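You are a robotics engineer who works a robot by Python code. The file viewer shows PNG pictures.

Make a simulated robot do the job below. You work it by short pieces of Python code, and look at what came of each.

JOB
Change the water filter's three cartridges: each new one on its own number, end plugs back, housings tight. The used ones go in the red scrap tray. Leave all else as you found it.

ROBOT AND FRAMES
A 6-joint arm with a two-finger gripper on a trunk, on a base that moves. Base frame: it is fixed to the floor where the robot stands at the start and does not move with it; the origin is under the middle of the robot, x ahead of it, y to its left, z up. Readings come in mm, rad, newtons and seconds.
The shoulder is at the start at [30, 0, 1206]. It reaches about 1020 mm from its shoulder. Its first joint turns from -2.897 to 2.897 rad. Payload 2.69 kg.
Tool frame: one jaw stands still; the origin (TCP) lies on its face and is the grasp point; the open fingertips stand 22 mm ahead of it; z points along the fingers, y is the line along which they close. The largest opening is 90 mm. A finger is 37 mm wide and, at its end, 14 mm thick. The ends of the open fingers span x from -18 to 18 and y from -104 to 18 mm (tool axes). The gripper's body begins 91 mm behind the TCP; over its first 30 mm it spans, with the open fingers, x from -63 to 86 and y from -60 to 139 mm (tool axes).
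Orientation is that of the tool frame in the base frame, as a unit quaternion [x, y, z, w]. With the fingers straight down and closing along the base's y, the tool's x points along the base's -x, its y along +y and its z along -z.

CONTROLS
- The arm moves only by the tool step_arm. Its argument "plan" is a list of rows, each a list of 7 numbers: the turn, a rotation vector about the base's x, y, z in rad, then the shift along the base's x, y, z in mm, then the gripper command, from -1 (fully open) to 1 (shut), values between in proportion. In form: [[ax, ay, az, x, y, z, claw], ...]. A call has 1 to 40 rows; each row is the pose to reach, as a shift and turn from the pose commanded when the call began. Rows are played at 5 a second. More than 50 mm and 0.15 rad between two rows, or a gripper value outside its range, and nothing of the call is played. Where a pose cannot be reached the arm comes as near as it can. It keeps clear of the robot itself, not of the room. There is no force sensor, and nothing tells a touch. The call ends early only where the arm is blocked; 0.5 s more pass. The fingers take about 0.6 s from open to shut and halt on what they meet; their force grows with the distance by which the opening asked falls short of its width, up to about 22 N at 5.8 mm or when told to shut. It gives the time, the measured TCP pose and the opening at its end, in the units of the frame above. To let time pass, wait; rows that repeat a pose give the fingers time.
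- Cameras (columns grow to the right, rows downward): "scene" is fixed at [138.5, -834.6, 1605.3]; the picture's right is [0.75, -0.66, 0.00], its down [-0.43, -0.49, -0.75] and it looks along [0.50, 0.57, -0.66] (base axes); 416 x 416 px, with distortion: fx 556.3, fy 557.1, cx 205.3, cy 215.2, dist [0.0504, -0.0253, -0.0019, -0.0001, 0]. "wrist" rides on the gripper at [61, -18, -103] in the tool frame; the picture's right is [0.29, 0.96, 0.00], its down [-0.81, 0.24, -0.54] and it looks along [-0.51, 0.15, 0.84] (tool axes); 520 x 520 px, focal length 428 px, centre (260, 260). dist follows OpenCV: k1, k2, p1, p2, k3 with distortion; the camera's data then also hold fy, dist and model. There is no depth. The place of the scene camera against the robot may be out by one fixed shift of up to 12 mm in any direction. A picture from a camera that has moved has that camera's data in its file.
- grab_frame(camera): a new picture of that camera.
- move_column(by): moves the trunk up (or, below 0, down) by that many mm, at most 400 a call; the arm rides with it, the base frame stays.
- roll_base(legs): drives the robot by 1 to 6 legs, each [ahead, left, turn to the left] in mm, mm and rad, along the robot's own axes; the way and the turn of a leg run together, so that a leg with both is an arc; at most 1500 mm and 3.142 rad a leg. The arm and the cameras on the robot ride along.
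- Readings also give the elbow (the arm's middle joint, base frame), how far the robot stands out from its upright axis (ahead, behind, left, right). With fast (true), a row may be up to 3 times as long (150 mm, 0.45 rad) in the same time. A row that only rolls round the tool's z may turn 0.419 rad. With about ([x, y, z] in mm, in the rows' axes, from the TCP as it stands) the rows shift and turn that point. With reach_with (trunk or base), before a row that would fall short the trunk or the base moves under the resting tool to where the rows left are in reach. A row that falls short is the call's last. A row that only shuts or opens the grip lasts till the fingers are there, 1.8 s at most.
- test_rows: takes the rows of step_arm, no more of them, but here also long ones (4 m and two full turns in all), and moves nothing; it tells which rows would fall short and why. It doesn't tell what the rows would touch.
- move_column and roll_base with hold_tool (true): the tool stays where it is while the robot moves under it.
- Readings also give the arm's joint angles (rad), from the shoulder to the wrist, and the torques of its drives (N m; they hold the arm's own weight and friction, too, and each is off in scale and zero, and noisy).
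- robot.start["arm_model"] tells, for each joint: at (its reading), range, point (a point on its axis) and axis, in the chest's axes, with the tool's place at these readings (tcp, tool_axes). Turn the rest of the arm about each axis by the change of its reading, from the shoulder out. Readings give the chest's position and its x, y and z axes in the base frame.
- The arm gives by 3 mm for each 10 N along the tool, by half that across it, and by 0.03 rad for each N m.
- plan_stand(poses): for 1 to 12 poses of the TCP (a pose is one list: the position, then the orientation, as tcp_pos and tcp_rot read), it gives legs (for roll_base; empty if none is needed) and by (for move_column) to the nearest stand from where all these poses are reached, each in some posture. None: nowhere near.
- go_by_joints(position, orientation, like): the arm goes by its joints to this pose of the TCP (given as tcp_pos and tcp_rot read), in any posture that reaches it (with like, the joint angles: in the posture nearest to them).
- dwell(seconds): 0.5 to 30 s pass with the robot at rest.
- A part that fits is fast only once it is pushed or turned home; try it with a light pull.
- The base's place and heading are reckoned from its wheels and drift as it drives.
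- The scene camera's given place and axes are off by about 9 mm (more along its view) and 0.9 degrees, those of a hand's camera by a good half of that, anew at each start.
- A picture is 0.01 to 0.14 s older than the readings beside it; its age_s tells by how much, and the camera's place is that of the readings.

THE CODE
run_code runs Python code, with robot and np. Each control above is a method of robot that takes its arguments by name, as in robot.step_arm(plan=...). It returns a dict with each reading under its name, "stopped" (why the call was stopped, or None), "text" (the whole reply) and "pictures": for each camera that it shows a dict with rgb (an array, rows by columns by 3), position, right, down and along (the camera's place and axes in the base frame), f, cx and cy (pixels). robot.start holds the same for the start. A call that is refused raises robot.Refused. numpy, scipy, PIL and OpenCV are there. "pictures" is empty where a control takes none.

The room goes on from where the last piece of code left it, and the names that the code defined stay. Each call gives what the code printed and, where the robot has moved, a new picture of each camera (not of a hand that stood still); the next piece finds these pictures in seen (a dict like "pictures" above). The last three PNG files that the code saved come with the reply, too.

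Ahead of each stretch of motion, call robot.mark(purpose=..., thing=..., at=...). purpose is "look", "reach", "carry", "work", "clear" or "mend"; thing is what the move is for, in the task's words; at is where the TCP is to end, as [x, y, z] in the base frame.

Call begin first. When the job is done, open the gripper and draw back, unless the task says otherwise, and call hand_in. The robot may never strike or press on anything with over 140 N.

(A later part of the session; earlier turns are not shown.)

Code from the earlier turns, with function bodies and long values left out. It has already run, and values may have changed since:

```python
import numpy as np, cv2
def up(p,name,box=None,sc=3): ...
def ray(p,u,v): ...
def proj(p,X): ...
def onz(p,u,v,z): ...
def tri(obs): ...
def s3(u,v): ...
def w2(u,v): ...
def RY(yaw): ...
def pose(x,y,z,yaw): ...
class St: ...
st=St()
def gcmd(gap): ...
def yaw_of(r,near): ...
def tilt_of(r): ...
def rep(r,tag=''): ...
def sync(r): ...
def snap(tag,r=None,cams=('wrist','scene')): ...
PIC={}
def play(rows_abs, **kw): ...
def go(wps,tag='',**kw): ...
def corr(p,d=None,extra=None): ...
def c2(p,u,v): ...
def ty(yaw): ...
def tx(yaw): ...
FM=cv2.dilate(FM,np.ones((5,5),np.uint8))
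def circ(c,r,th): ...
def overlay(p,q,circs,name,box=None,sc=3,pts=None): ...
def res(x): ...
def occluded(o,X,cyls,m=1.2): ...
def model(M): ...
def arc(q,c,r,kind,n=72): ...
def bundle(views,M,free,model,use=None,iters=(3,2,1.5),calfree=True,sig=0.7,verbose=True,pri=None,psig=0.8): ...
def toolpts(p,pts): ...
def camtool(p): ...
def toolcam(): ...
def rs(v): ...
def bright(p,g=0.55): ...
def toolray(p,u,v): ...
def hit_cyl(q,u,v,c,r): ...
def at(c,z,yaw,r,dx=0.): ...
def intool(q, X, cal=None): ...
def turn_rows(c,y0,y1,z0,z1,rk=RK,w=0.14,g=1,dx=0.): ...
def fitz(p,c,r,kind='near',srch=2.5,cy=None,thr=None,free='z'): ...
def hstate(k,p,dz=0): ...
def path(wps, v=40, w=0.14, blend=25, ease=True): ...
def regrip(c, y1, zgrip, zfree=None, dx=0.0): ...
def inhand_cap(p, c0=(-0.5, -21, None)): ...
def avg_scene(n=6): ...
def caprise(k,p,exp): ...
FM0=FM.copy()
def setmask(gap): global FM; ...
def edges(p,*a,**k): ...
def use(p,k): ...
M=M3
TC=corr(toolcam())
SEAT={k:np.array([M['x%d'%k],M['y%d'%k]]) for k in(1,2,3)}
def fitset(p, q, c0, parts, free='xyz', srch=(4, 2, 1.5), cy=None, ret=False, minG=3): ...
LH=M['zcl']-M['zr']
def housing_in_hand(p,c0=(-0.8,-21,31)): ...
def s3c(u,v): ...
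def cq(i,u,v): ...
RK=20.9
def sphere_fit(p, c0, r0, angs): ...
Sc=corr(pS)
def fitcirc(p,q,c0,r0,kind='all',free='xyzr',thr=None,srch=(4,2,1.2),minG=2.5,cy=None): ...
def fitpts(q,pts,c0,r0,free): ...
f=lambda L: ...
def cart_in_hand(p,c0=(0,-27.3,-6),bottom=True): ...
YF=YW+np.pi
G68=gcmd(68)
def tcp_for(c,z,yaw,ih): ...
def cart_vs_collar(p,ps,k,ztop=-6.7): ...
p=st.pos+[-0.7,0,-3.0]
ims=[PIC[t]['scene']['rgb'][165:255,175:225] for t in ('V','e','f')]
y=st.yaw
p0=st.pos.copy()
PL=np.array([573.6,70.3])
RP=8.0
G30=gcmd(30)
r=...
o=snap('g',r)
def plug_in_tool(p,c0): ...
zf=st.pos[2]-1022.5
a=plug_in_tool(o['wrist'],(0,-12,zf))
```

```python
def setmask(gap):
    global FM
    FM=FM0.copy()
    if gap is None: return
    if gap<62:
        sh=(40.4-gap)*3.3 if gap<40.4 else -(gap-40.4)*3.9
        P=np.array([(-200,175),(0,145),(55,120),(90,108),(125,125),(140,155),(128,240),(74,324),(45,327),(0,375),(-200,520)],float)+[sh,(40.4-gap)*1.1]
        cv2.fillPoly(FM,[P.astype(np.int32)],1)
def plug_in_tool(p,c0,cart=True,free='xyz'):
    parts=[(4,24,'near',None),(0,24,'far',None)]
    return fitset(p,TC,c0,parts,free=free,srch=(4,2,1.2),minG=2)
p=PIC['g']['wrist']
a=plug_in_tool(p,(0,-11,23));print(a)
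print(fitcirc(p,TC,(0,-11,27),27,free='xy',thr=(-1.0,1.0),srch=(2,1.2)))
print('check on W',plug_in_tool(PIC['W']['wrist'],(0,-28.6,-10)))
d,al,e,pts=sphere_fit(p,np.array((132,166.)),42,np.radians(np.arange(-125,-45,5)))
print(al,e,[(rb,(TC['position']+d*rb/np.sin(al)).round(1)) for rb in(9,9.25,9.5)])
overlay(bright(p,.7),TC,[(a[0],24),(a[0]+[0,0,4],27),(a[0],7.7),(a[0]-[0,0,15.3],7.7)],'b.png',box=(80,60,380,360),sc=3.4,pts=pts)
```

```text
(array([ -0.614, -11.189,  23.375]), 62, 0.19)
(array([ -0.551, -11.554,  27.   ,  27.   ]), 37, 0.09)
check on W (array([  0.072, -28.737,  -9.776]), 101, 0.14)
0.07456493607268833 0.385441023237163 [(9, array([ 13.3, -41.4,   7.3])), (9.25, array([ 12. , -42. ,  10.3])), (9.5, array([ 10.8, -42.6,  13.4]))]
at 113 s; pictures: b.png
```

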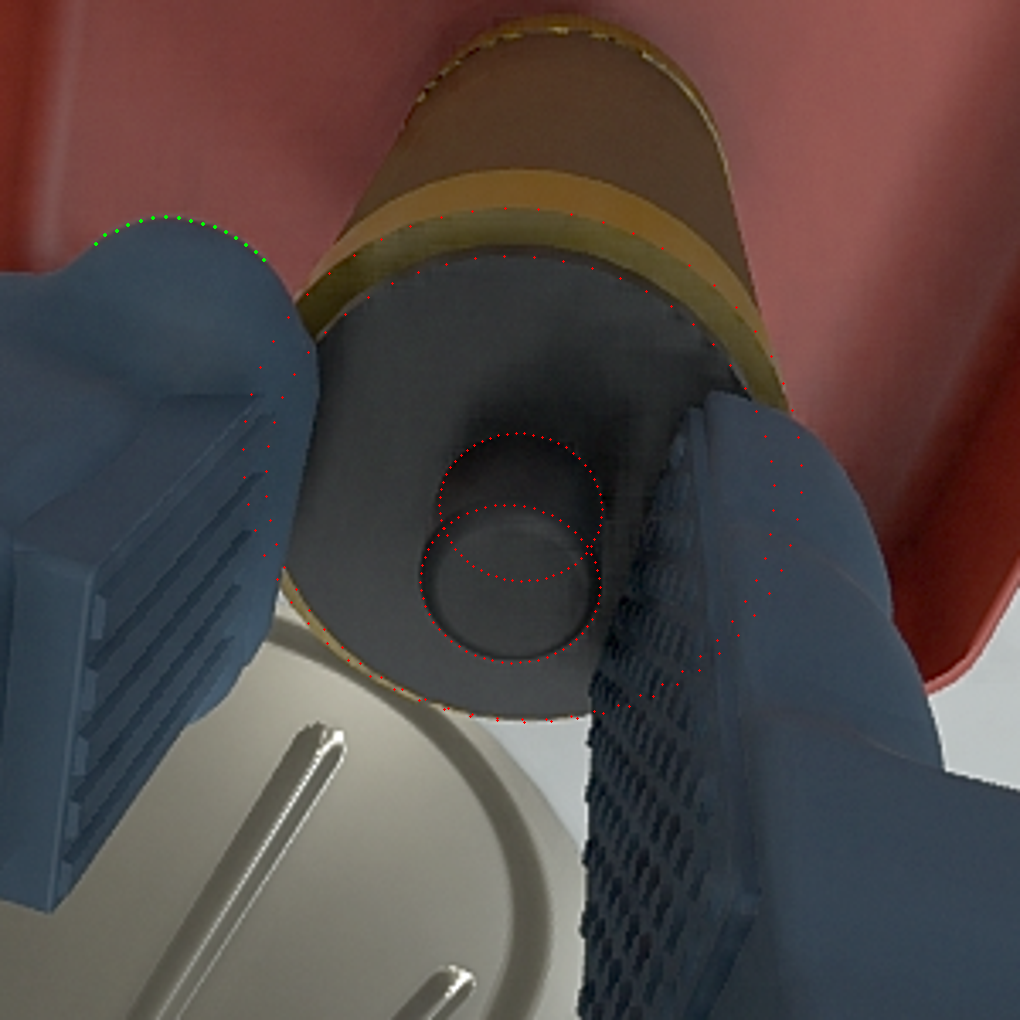

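```python
p1=st.pos-ty(YF)*3.2+tx(YF)*(-0.4);GP=gcmd(10)
r=play([(p1+[0,0,-1.5],YF,G30),(p1+[0,0,-3.2],YF,gcmd(20)),(p1+[0,0,-3.2],YF,GP),(p1+[0,0,-3.2],YF,GP)]);rep(r,'pinch')
o=snap('h',r);a=plug_in_tool(o['wrist'],(0,-8,21));print(a)
up(bright(o['wrist'],.6),'a.png',box=(120,80,340,330),sc=4)
if 12<r['finger_gap']<17:
    robot.mark(purpose='carry',thing='end plug to new cartridge 1',at=list(at(SEAT[1],1084,YF,RP)))
    r=go([(st.pos+[0,0,9],YF,GP)],'lift',v=6)
    o=snap('i',r);a=plug_in_tool(o['wrist'],(0,-8,21));print(a)
    up(bright(o['wrist'],.6),'b.png',box=(120,40,340,330),sc=4);up(bright(o['scene'],.6),'c.png',box=(45,75,125,190),sc=9)
```

```text
pinch t 113.8 tcp [565.8, 72.1, 1045.7] d [ 0.8 -0.   0.9] yaw 1.408 (d 0.001) tilt [-0.003  0.   ] gap 14.1 q7 -0.911 tq [1.01, -19.5, -0.92, -6.04, 0.18, 0.03, 0.13] stop None
(array([-0.352, -8.061, 22.604]), 39, 0.17)
lift t 115.1 tcp [564.7, 72.9, 1054.6] d [-0.3  0.8  0.8] yaw 1.409 (d 0.003) tilt [-0.003 -0.003] gap 14.1 q7 -0.909 tq [1.33, -21.25, -1.41, -7.34, 0.29, 0.12, 0.18] stop None
(array([-0.38 , -8.073, 22.65 ]), 37, 0.19)
at 115 s; pictures: scene, wrist, a.png, b.png, c.png
```

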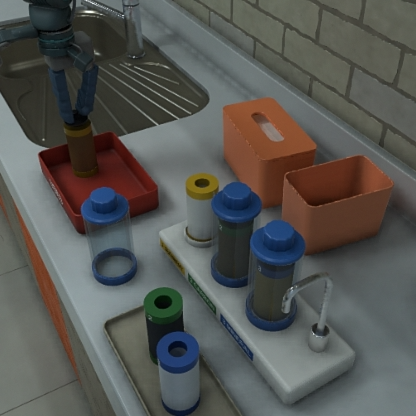

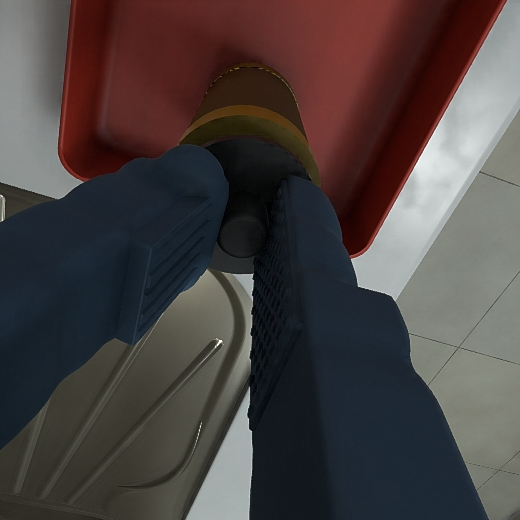

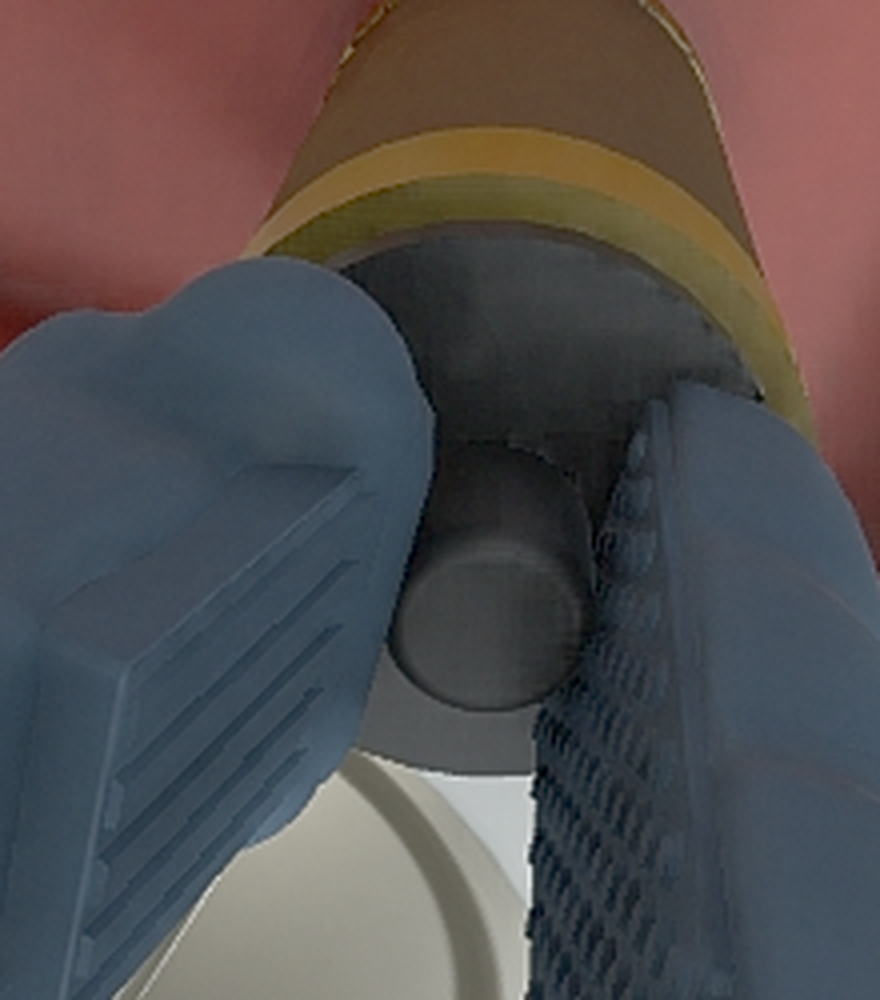

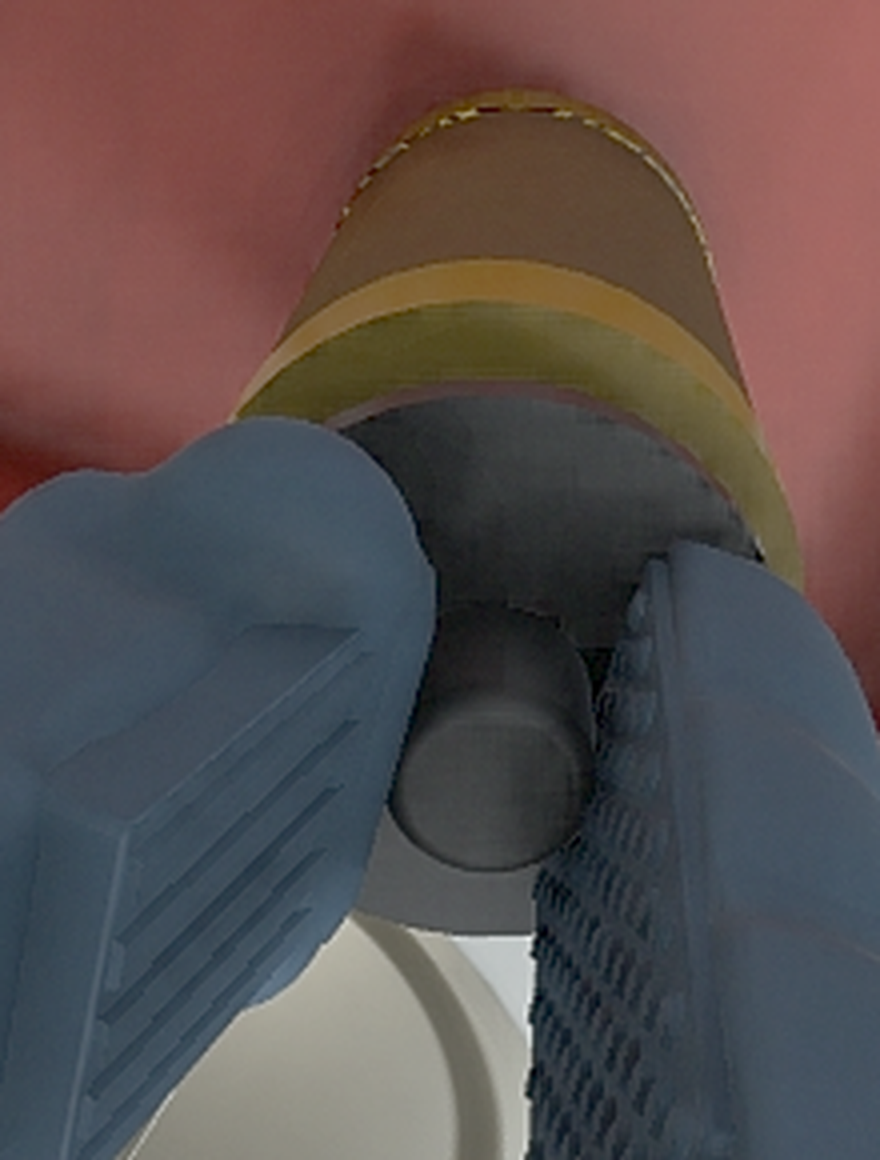

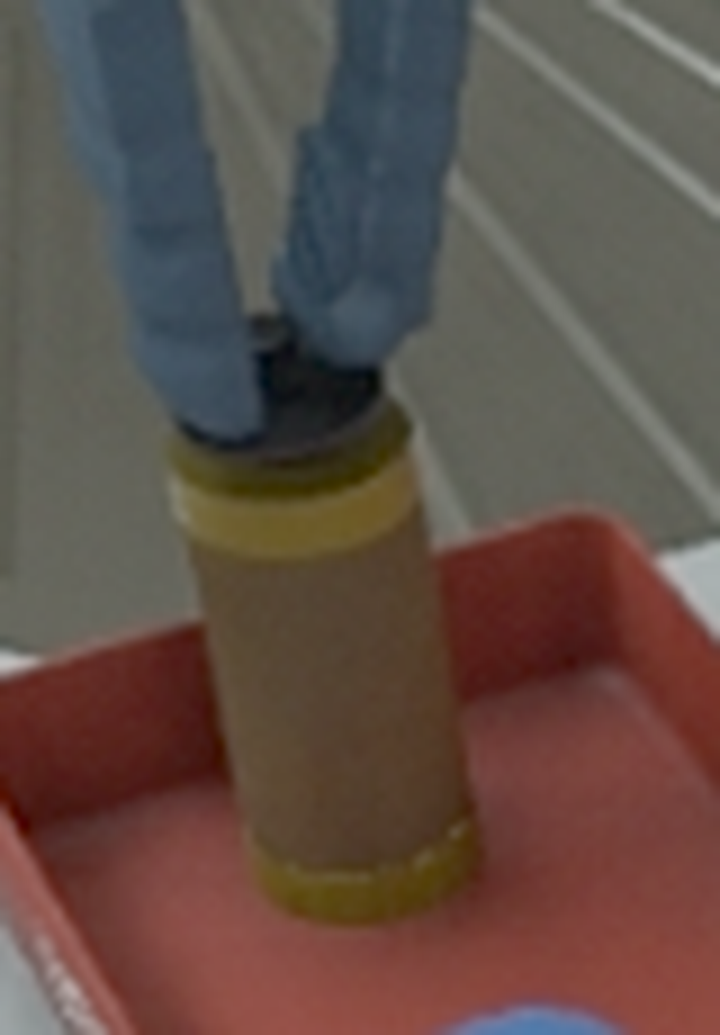

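```python
ps=PIC['i']['scene']
print(fitset(ps,Sc,(*SEAT[1],1058.6),[(0,12.3,'all',None),(0,27,'far',None)],free='xy',srch=(2,1)),SEAT[1])
IP=np.array([-0.38,-8.07])
pk=tcp_for(SEAT[1]+[0.5,0],1116,YF,IP)
r=go([(np.r_[st.pos[:2],1128],YF,GP),(np.r_[pk[:2],1130],YF,GP),(pk,YF,GP)],'hover',v=32,blend=[30,10])
o=snap('j',r);a=plug_in_tool(o['wrist'],(-0.4,-8,22.6));print(a)
b=fitcirc(o['wrist'],TC,(0,-8,st.pos[2]-1058.6),27,free='xy',thr=(-1.1,1.1),srch=(4,2,1.2));print(b)
overlay(bright(o['wrist'],.6),TC,[(a[0],24),(b[0][:3],27),(b[0][:3],12.3)],'b.png',box=(120,40,340,330),sc=4);up(bright(o['scene'],.6),'c.png',box=(165,120,245,220),sc=10)
```

```text
(array([ 601.059, -280.793, 1058.6  ]), 178, 0.17) [ 600.235 -280.691]
hover t 119.2 tcp [593.7, -279.3, 1116.4] d [1.  0.4 0.4] yaw 1.407 (d 0.000) tilt [-0.002 -0.001] gap 14.1 q7 -1.513 tq [0.82, -19.58, -1.01, -6.79, 0.11, -0.04, 0.14] stop None
(array([-0.336, -8.079, 22.387]), 40, 0.13)
(array([ 0.348, -9.371, 57.4  , 27.   ]), 37, 0.11)
at 119 s; pictures: scene, wrist, b.png, c.png
```

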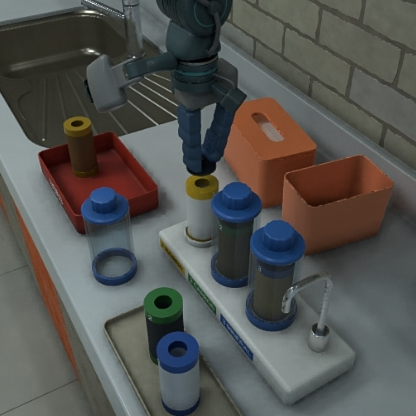

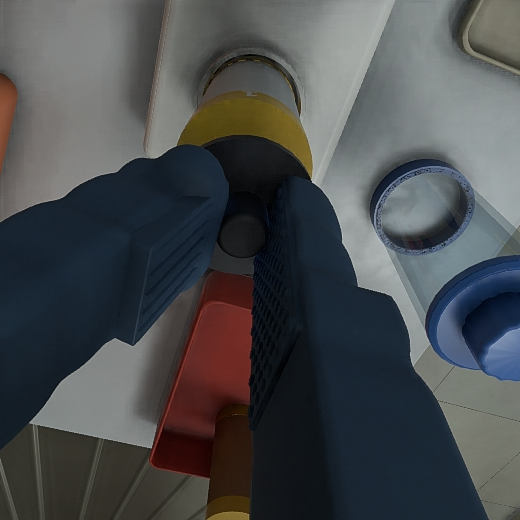

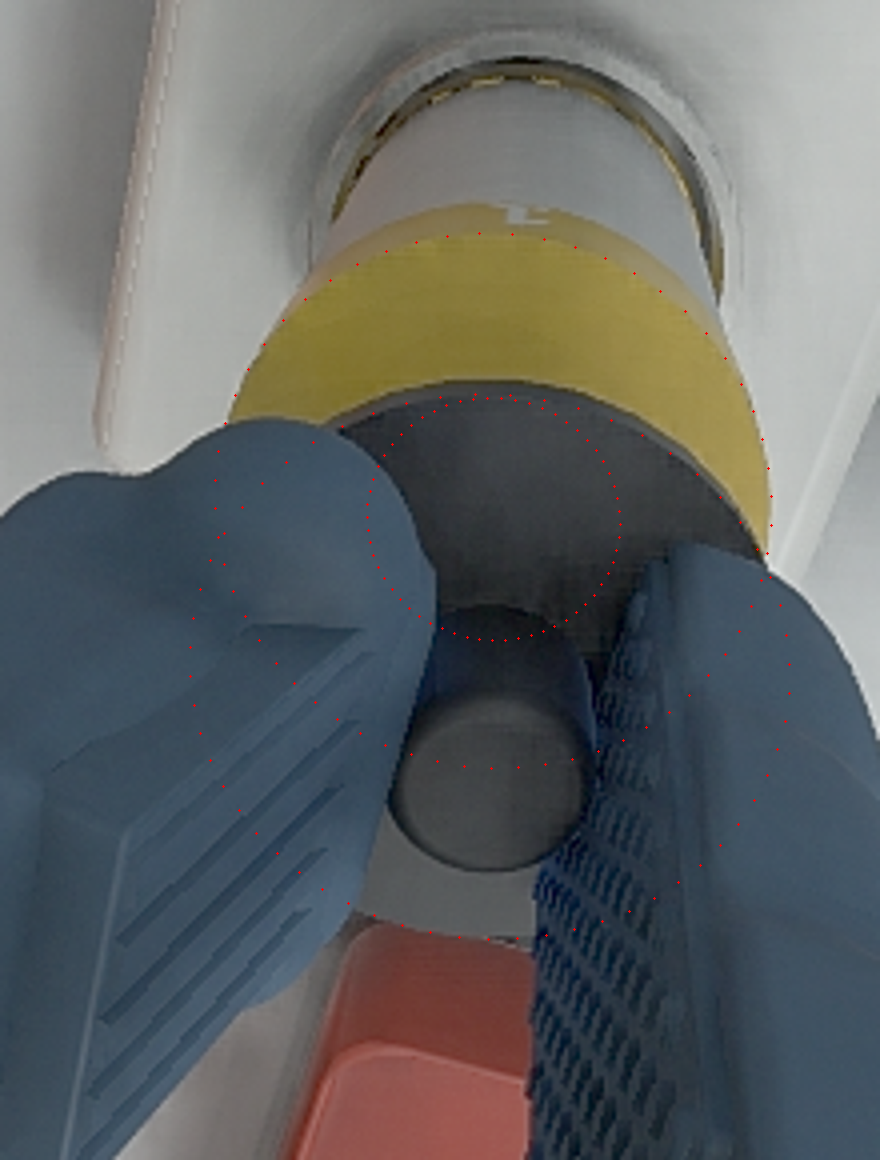

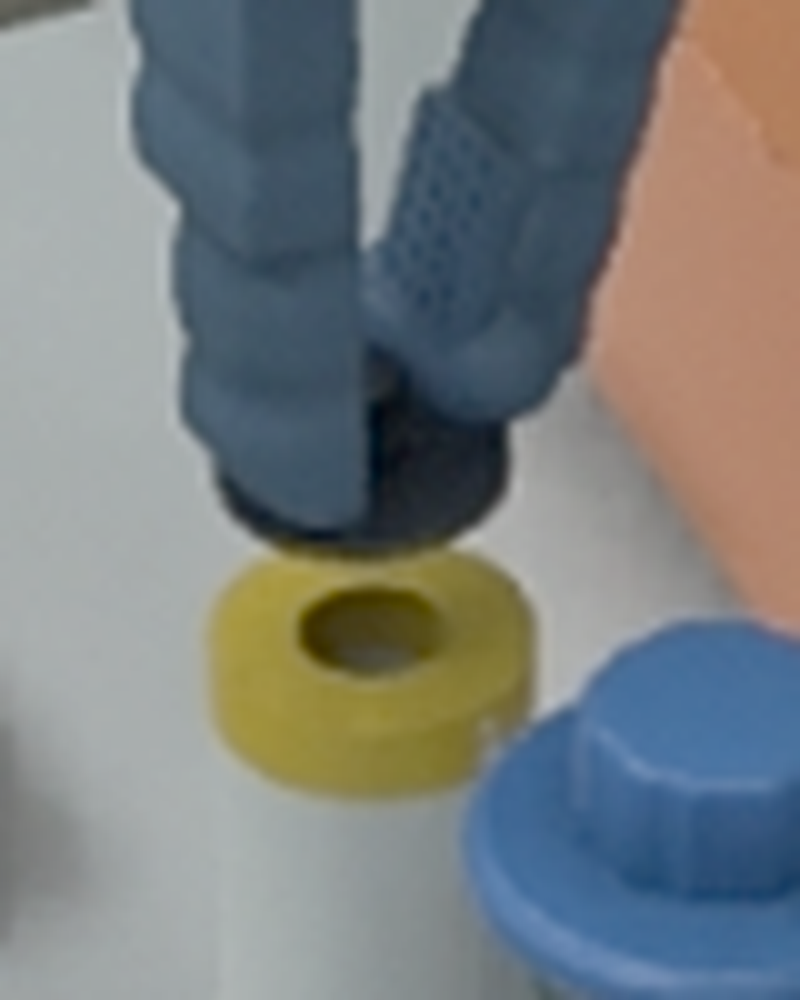

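```python
p=st.pos+tx(YF)*0.6+ty(YF)*(-1.25)
r=go([(np.r_[p[:2],1108],YF,GP),(np.r_[p[:2],1084.5],YF,GP)],'insert',v=7,blend=1)
o=snap('k',r);a=plug_in_tool(o['wrist'],(-0.4,-8,22.6));print(a)
b=fitcirc(o['wrist'],TC,(0,-8,26.6),27,free='xy',thr=(-1.0,1.0),srch=(3,2,1.2));print(b)
overlay(bright(o['wrist'],.6),TC,[(a[0],24),(b[0][:3],27)],'b.png',box=(120,40,340,330),sc=4);up(bright(o['scene'],.6),'c.png',box=(165,120,245,220),sc=10)
```

```text
insert t 120.9 tcp [592.6, -279.8, 1085.3] d [-1.2  0.7  0.8] yaw 1.408 (d 0.001) tilt [-0.003  0.   ] gap 14.1 q7 -1.515 tq [0.26, -18.58, -1.8, -6.66, 0.11, 0.03, 0.16] stop None
(array([-0.395, -8.101, 22.635]), 40, 0.14)
(array([-0.06 , -7.615, 26.6  , 27.   ]), 33, 0.1)
at 121 s; pictures: scene, wrist, b.png, c.png
```

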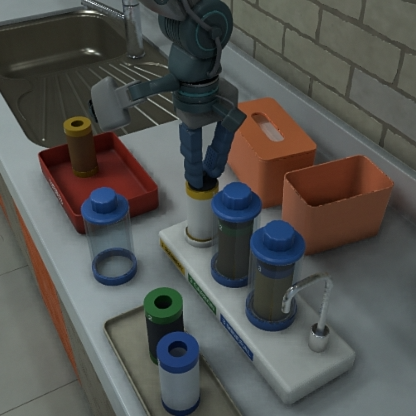

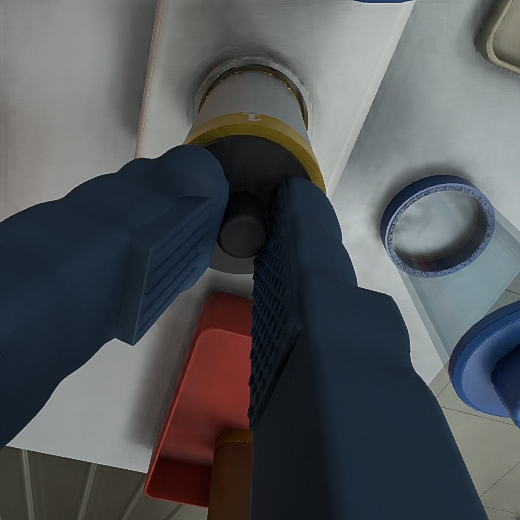

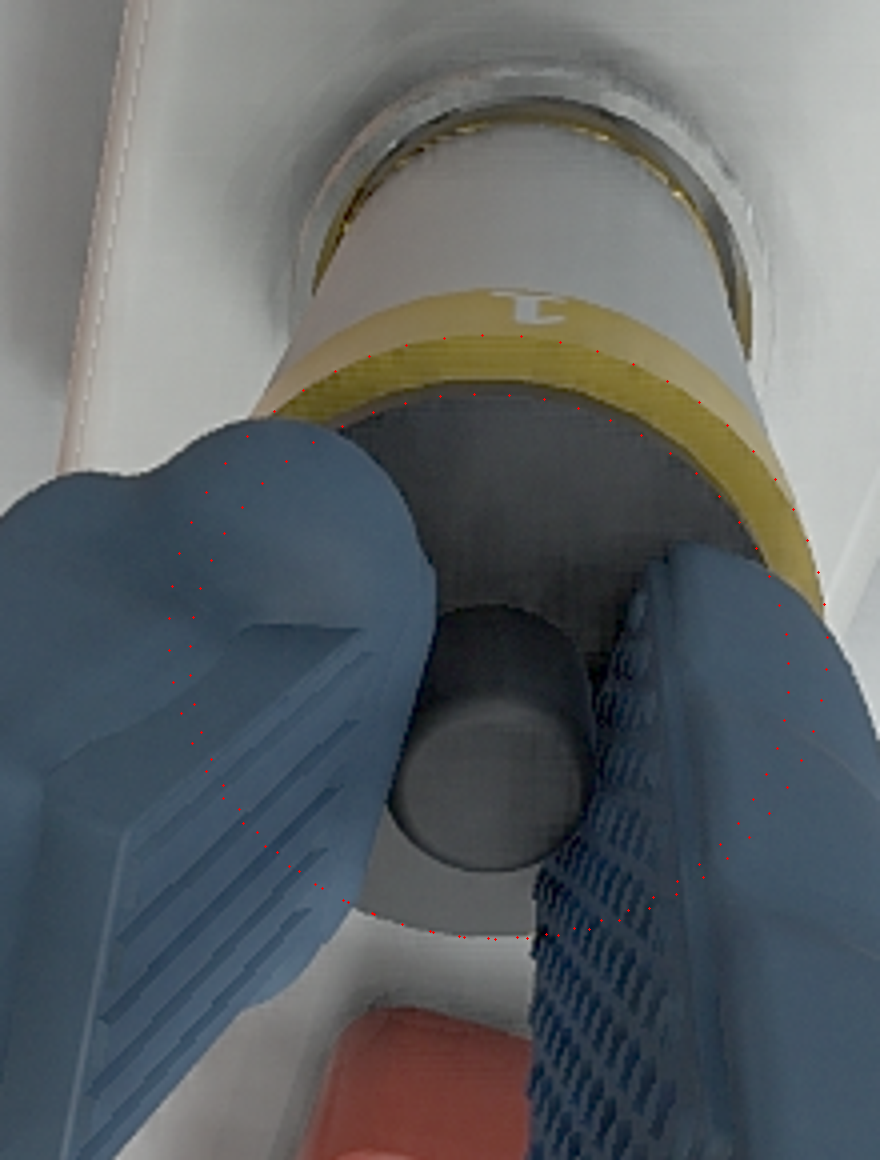

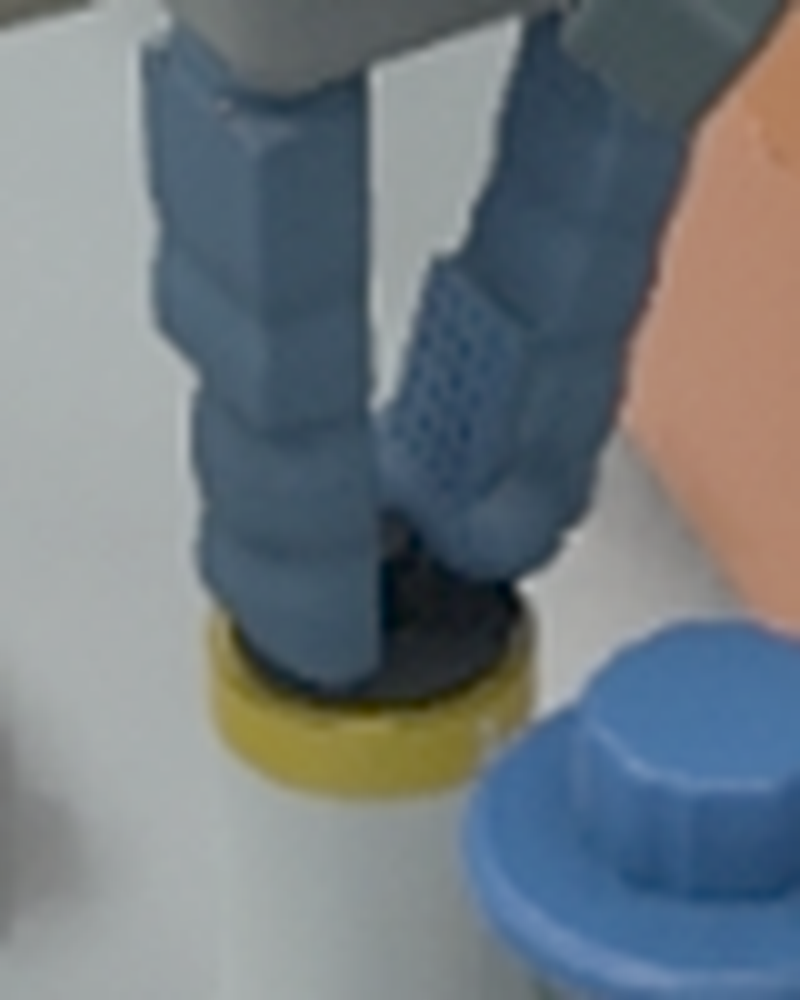

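```python
ph=fitset(PIC['k']['scene'],Sc,[457,-212.5,902.3],[(0,M['rr'],'near',None),(LH,M['rcap'],'near',None)],free='xy',srch=(2,1));print(ph)
p0=st.pos.copy();G55=gcmd(55);YS=2.78
play([(p0+[0,0,-1.5],YF,GP)])
robot.mark(purpose='clear',thing='end plug',at=list(p0+ty(YF)*3+[0,0,35]))
play([(p0+[0,0,-0.5],YF,G30),(p0+ty(YF)*1.5+[0,0,2],YF,G30)])
HP=ph[0][:2]
robot.mark(purpose='reach',thing='housing 1',at=list(at(HP,1071.3,YS,RK)))
r=go([(p0+ty(YF)*3+[0,0,42],YF,G30),(at(HP,1122,YS,26),YS,G55),(at(HP,1078,YS,25),YS,G55),(at(HP,1072.5,YS,RK+1.5),YS,G55)],'housing',v=32,blend=[16,16,3])
o=snap('l',r)
print(housing_in_hand(o['wrist'],(0,-22.4,32)))
up(bright(o['wrist'],.8),'b.png',box=(0,0,400,400),sc=2.5);up(bright(o['scene'],.6),'c.png',box=(165,150,245,260),sc=10)
```

```text
(array([ 456.417, -213.097,  902.3  ]), 78, 0.07)
housing t 125.6 tcp [448.0, -231.3, 1072.6] d [-0.5  2.7  0.1] yaw 2.778 (d -0.002) tilt [-0.002  0.   ] gap 54.9 q7 -2.817 tq [0.52, -14.46, -1.64, -5.24, 0.12, 0.01, 0.18] stop None
((array([  0.495, -23.818,  34.116]), 80, 0.59), (array([  0.356, -23.57 , 172.122]), 28, 0.18))
at 126 s; pictures: scene, wrist, b.png, c.png
```

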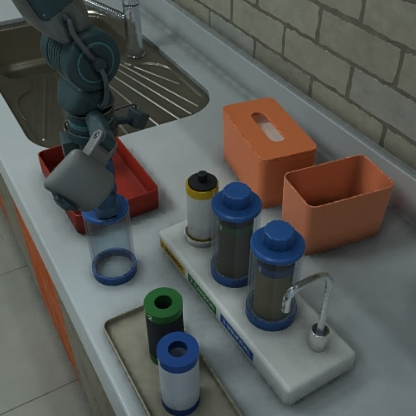

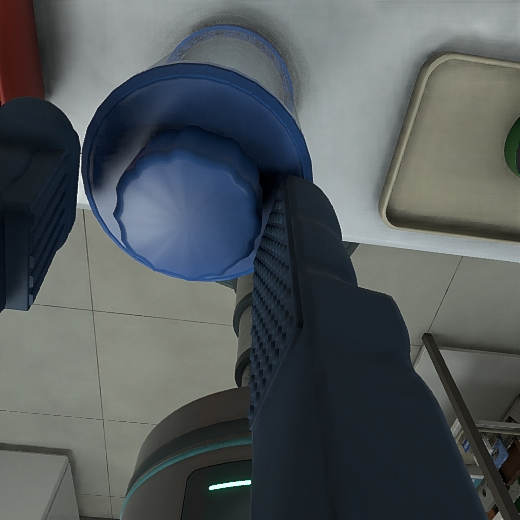

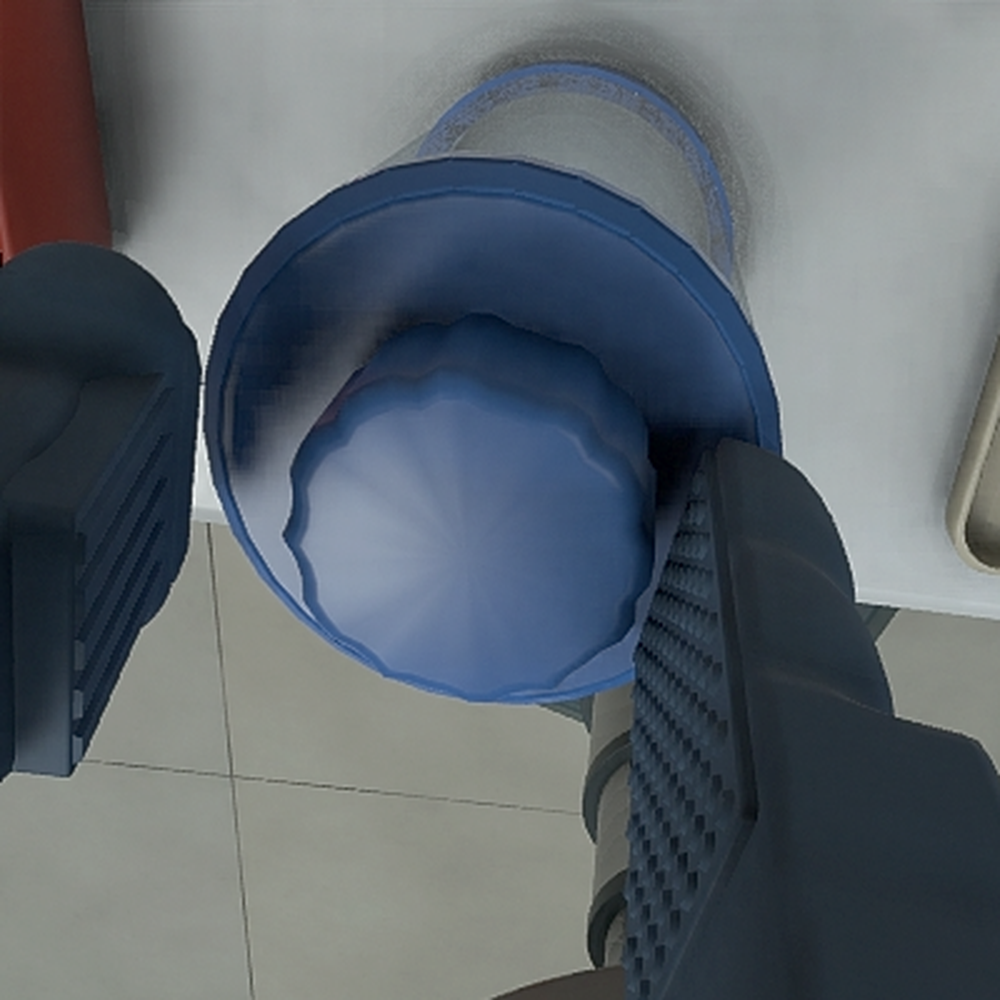

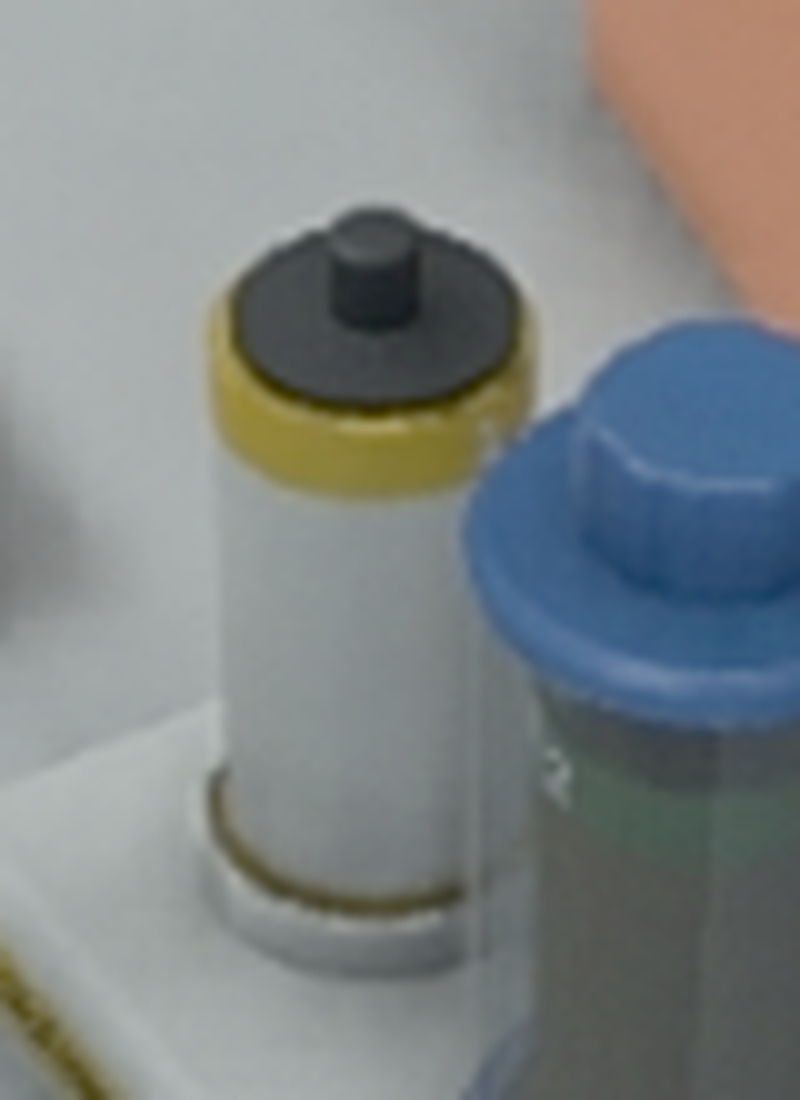

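```python
p=st.pos+ty(YS)*(-2.8)+tx(YS)*0.6+[0,0,-2.9]
r=play([(p,YS,gcmd(46)),(p,YS,1),(p,YS,1)]);rep(r,'grip')
o=snap('m',r);a,b=housing_in_hand(o['wrist']);print(a,b)
assert 39<r['finger_gap']<42
IHh=np.array([(a[0][0]+b[0][0])/2,(a[0][1]+b[0][1])/2]);LB=b[0][2]
assert abs(a[0][0]-b[0][0])<2.5 and abs(a[0][1]-b[0][1])<2.5
CS={1:SEAT[1]+[0.5,-0.3]}
pk=tcp_for(CS[1],961+LB,YS,IHh)
robot.mark(purpose='carry',thing='housing 1 back over its cartridge',at=list(pk-[0,0,9]))
r=go([(np.r_[p[:2],1200],YS,1),(np.r_[p[:2]+0.3*(pk[:2]-p[:2]),1275],YS,1),(np.r_[pk[:2],1280],YS,1),(np.r_[pk[:2],1262],YS,1)],'over',v=34,blend=[40,30,8])
o=snap('n',r);a,b=housing_in_hand(o['wrist']);print(a,b)
f_=plug_in_tool(o['wrist'],(0,-21,st.pos[2]-1062.6),free='xy');print('plug',f_)
up(bright(o['wrist'],.8),'b.png',box=(100,0,340,200),sc=4);up(bright(o['scene'],.7),'c.png',box=(150,50,260,260),sc=5)
```

```text
grip t 126.7 tcp [449.3, -229.7, 1070.5] d [-0.7  1.9  0.9] yaw 2.782 (d 0.002) tilt [-0.002 -0.002] gap 40.3 q7 -2.805 tq [0.62, -13.15, -1.99, -4.14, 0.2, 0.12, 0.11] stop None
(array([ -0.257, -21.391,  32.672]), 62, 0.48) (array([ -0.322, -21.474, 170.678]), 27, 0.18)
over t 129.6 tcp [594.4, -300.0, 1262.3] d [1.  1.1 0.3] yaw 2.782 (d 0.002) tilt [-0.002  0.   ] gap 40.3 q7 -2.925 tq [0.18, -18.04, -1.86, -9.51, 0.13, 0.09, 0.1] stop None
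(array([ -0.241, -21.446,  32.668]), 52, 0.39) (array([  0.985, -21.412, 170.674]), 20, 0.23)
plug (array([  0.509, -21.108, 199.4  ]), 54, 0.24)
at 130 s; pictures: scene, wrist, b.png, c.png
```

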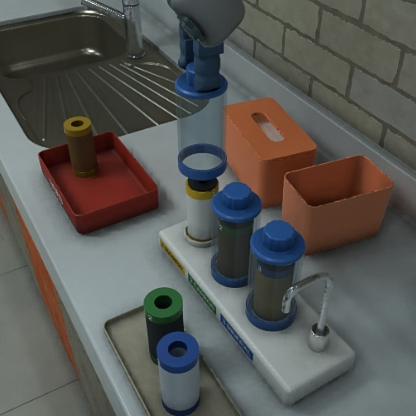

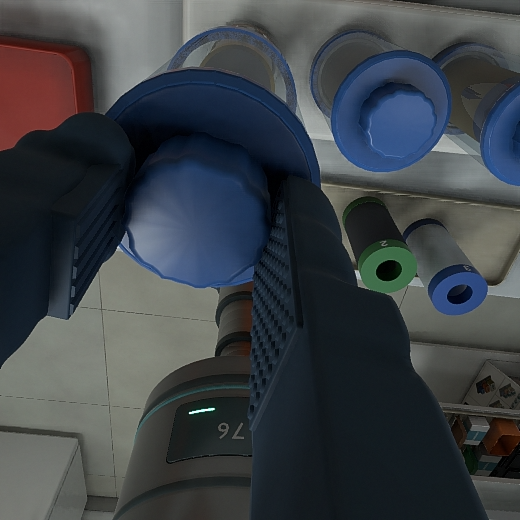

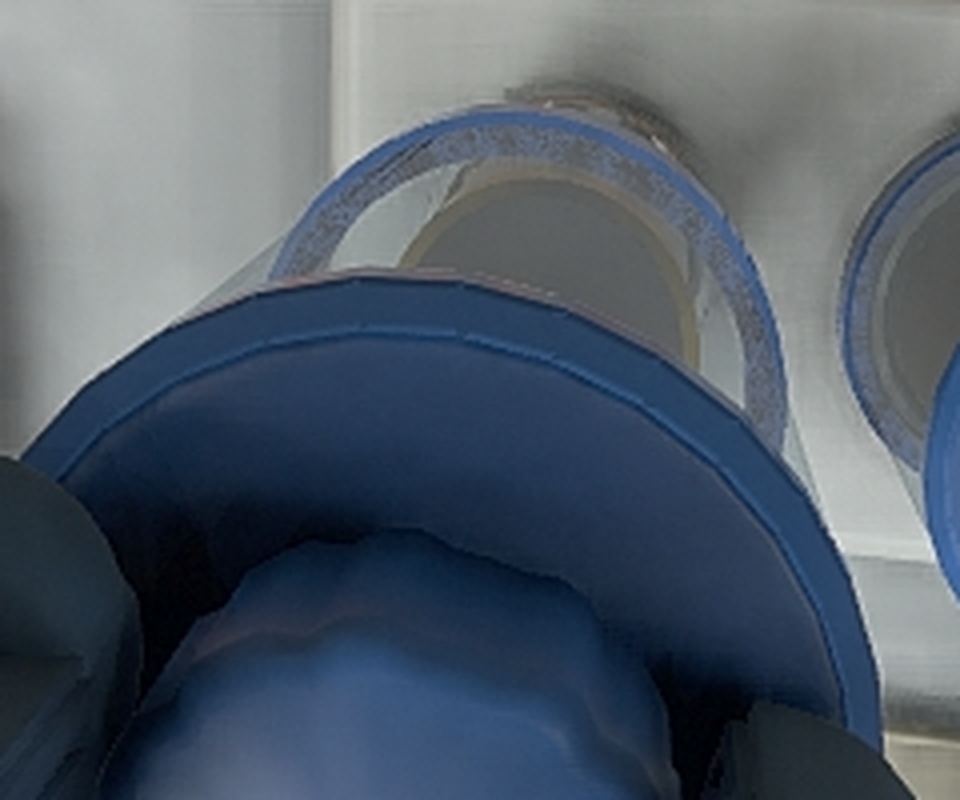

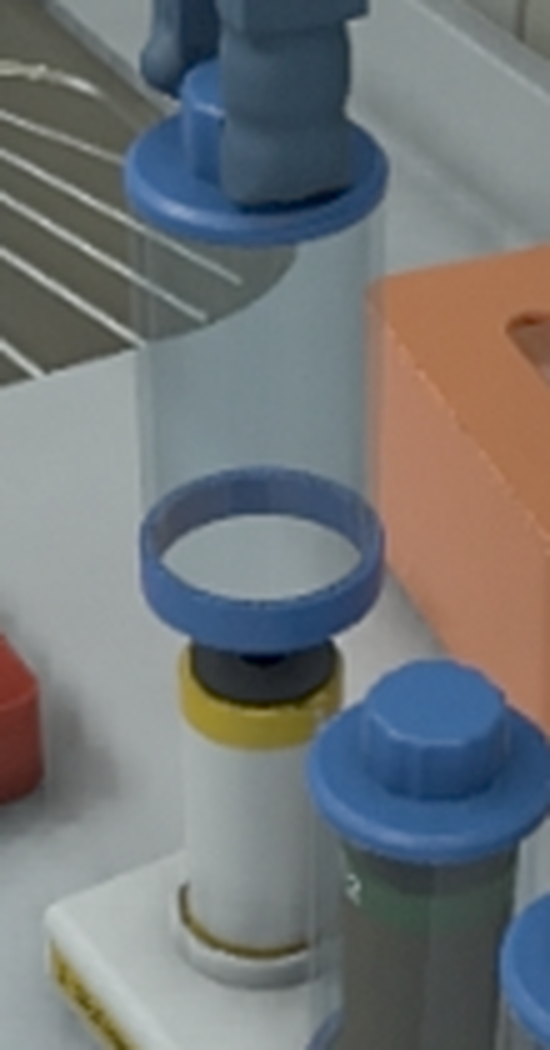

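```python
def hpose(k,p,dz):
    a=fitcirc(p,Sc,(*SEAT[k],M['zcl']+dz+.5),M['rcap'],'near',free='xy',thr=(-1.3,0.6),srch=(2,1.2))
    b=fitcirc(p,Sc,(*SEAT[k],M['zr']+dz+.2),M['rr'],'near',free='xy',thr=(-1.35,0.1),srch=(1.5,1))
    v=SEAT[k]-Sc['position'][:2];v/=np.linalg.norm(v);u=np.array([v[1],-v[0]])
    return 'cap side %.1f away %.1f (%d %.2f) | ring side %.1f away %.1f (%d %.2f)'%((a[0][:2]-SEAT[k])@u,(a[0][:2]-SEAT[k])@v,a[1],a[2],(b[0][:2]-SEAT[k])@u,(b[0][:2]-SEAT[k])@v,b[1],b[2])
print('ref',hpose(1,PIC['0']['scene'],0),'\nref',hpose(1,PIC['T']['scene'],8.3))
xy=st.pos[:2]+[-0.3,0.2]
r=go([(np.r_[xy,1140],YS,1)],'down',v=26) if 0 else None
rows=path([(np.r_[xy,1123.0],YS,1)],v=20)
r=play(rows);rep(r,'on')
o=snap('o',r);a,b=housing_in_hand(o['wrist']);print(a,b)
print(hpose(1,o['scene'],9.5),caprise(1,o['scene'],10))
up(bright(o['scene'],.7),'c.png',box=(150,110,270,270),sc=7)
```

```text
ref cap side -0.3 away -0.0 (32 0.06) | ring side 0.3 away -0.1 (28 0.05) 
ref cap side -0.2 away -0.1 (37 0.07) | ring side 1.8 away -2.9 (28 0.17)
on t 131.6 tcp [592.7, -299.8, 1123.7] d [-0.4  1.1  0.7] yaw 2.782 (d 0.002) tilt [-0.002 -0.002] gap 40.3 q7 -2.923 tq [0.68, -20.26, -1.98, -8.44, 0.16, 0.23, 0.26] stop None
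(array([ -0.036, -21.331,  32.361]), 58, 0.82) (array([ -0.892, -22.632, 170.367]), 26, 0.31)
cap side 1.3 away 0.4 (37 0.12) | ring side 2.6 away -3.9 (26 0.15) (np.float64(10.632705095137908), 32, np.float64(0.2070931741833425))
at 132 s; pictures: scene, wrist, c.png
```

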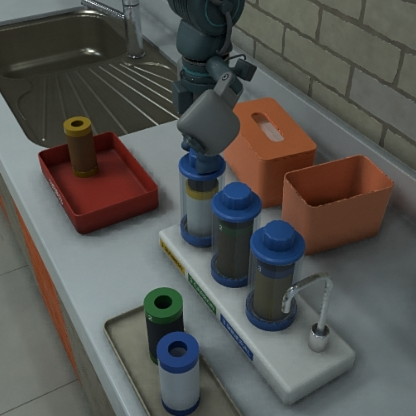

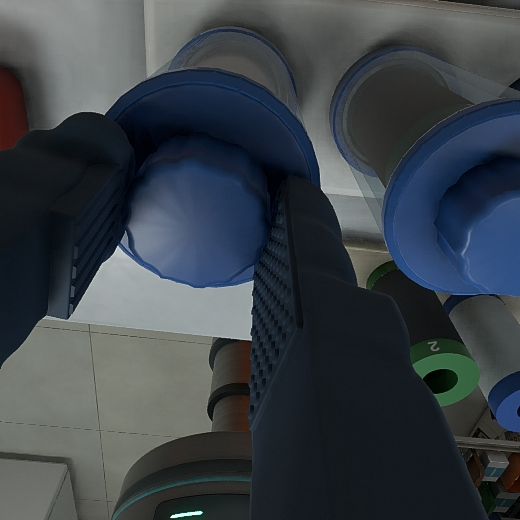

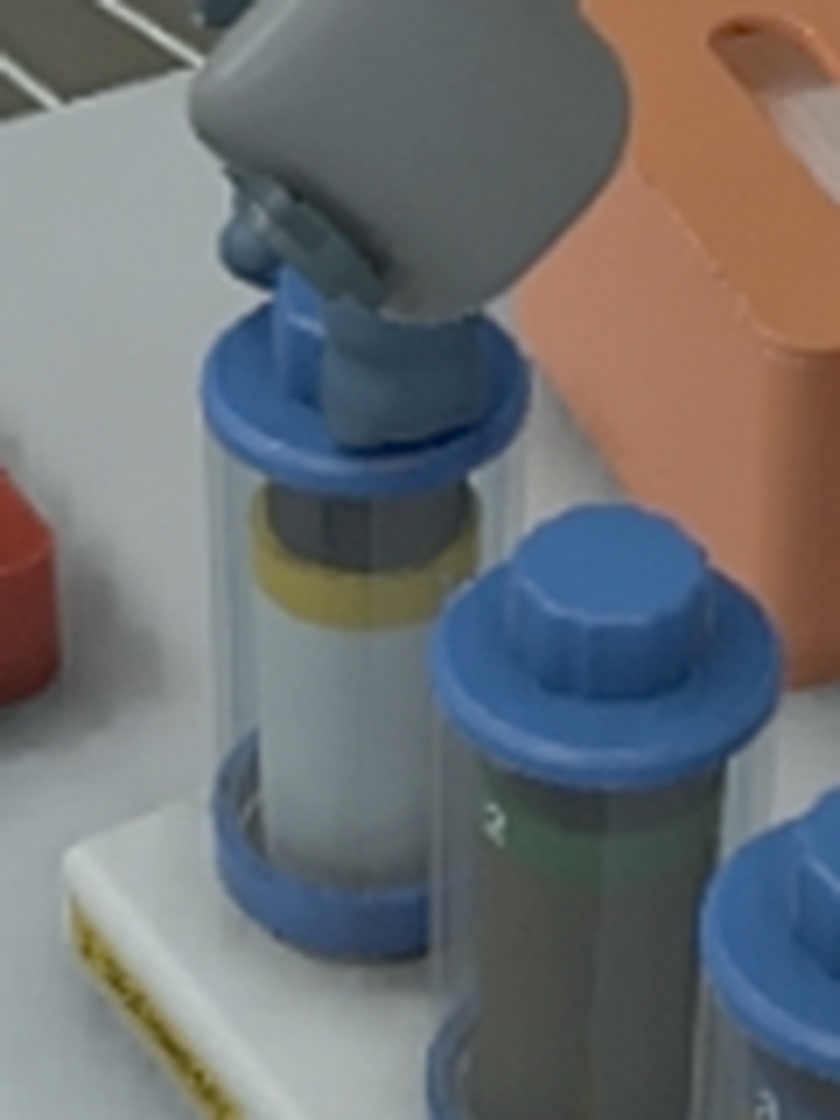

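```python
PITCH=0.468
C1=np.array([599.9,-281.3])
rows=turn_rows(C1,YS,YS-2.0,1121.5,1121.0-2.0*PITCH,rk=21.3)
robot.mark(purpose='work',thing='housing 1: screw on',at=list(rows[-1][0]))
r=play(rows);rep(r,'screw')
o=snap('p',r);a,b=housing_in_hand(o['wrist']);print(a,b)
print(hpose(1,o['scene'],8),caprise(1,o['scene'],8.5))
up(bright(o['scene'],.7),'c.png',box=(150,110,270,270),sc=7)
```

```text
screw t 135.2 tcp [587.6, -264.8, 1120.8] d [2.7 1.4 0.7] yaw 0.780 (d -0.000) tilt [-0.001  0.002] gap 40.3 q7 -0.864 tq [1.23, -17.53, -1.71, -4.52, 0.49, 0.64, 0.18] stop None
(array([  0.426, -21.189,  31.507]), 53, 0.61) (array([ -0.779, -21.273, 169.513]), 27, 0.21)
cap side -0.0 away 0.1 (35 0.07) | ring side 1.8 away -2.5 (28 0.13) (np.float64(13.52646467899126), 28, np.float64(0.06673787076996748))
at 135 s; pictures: scene, wrist, c.png
```

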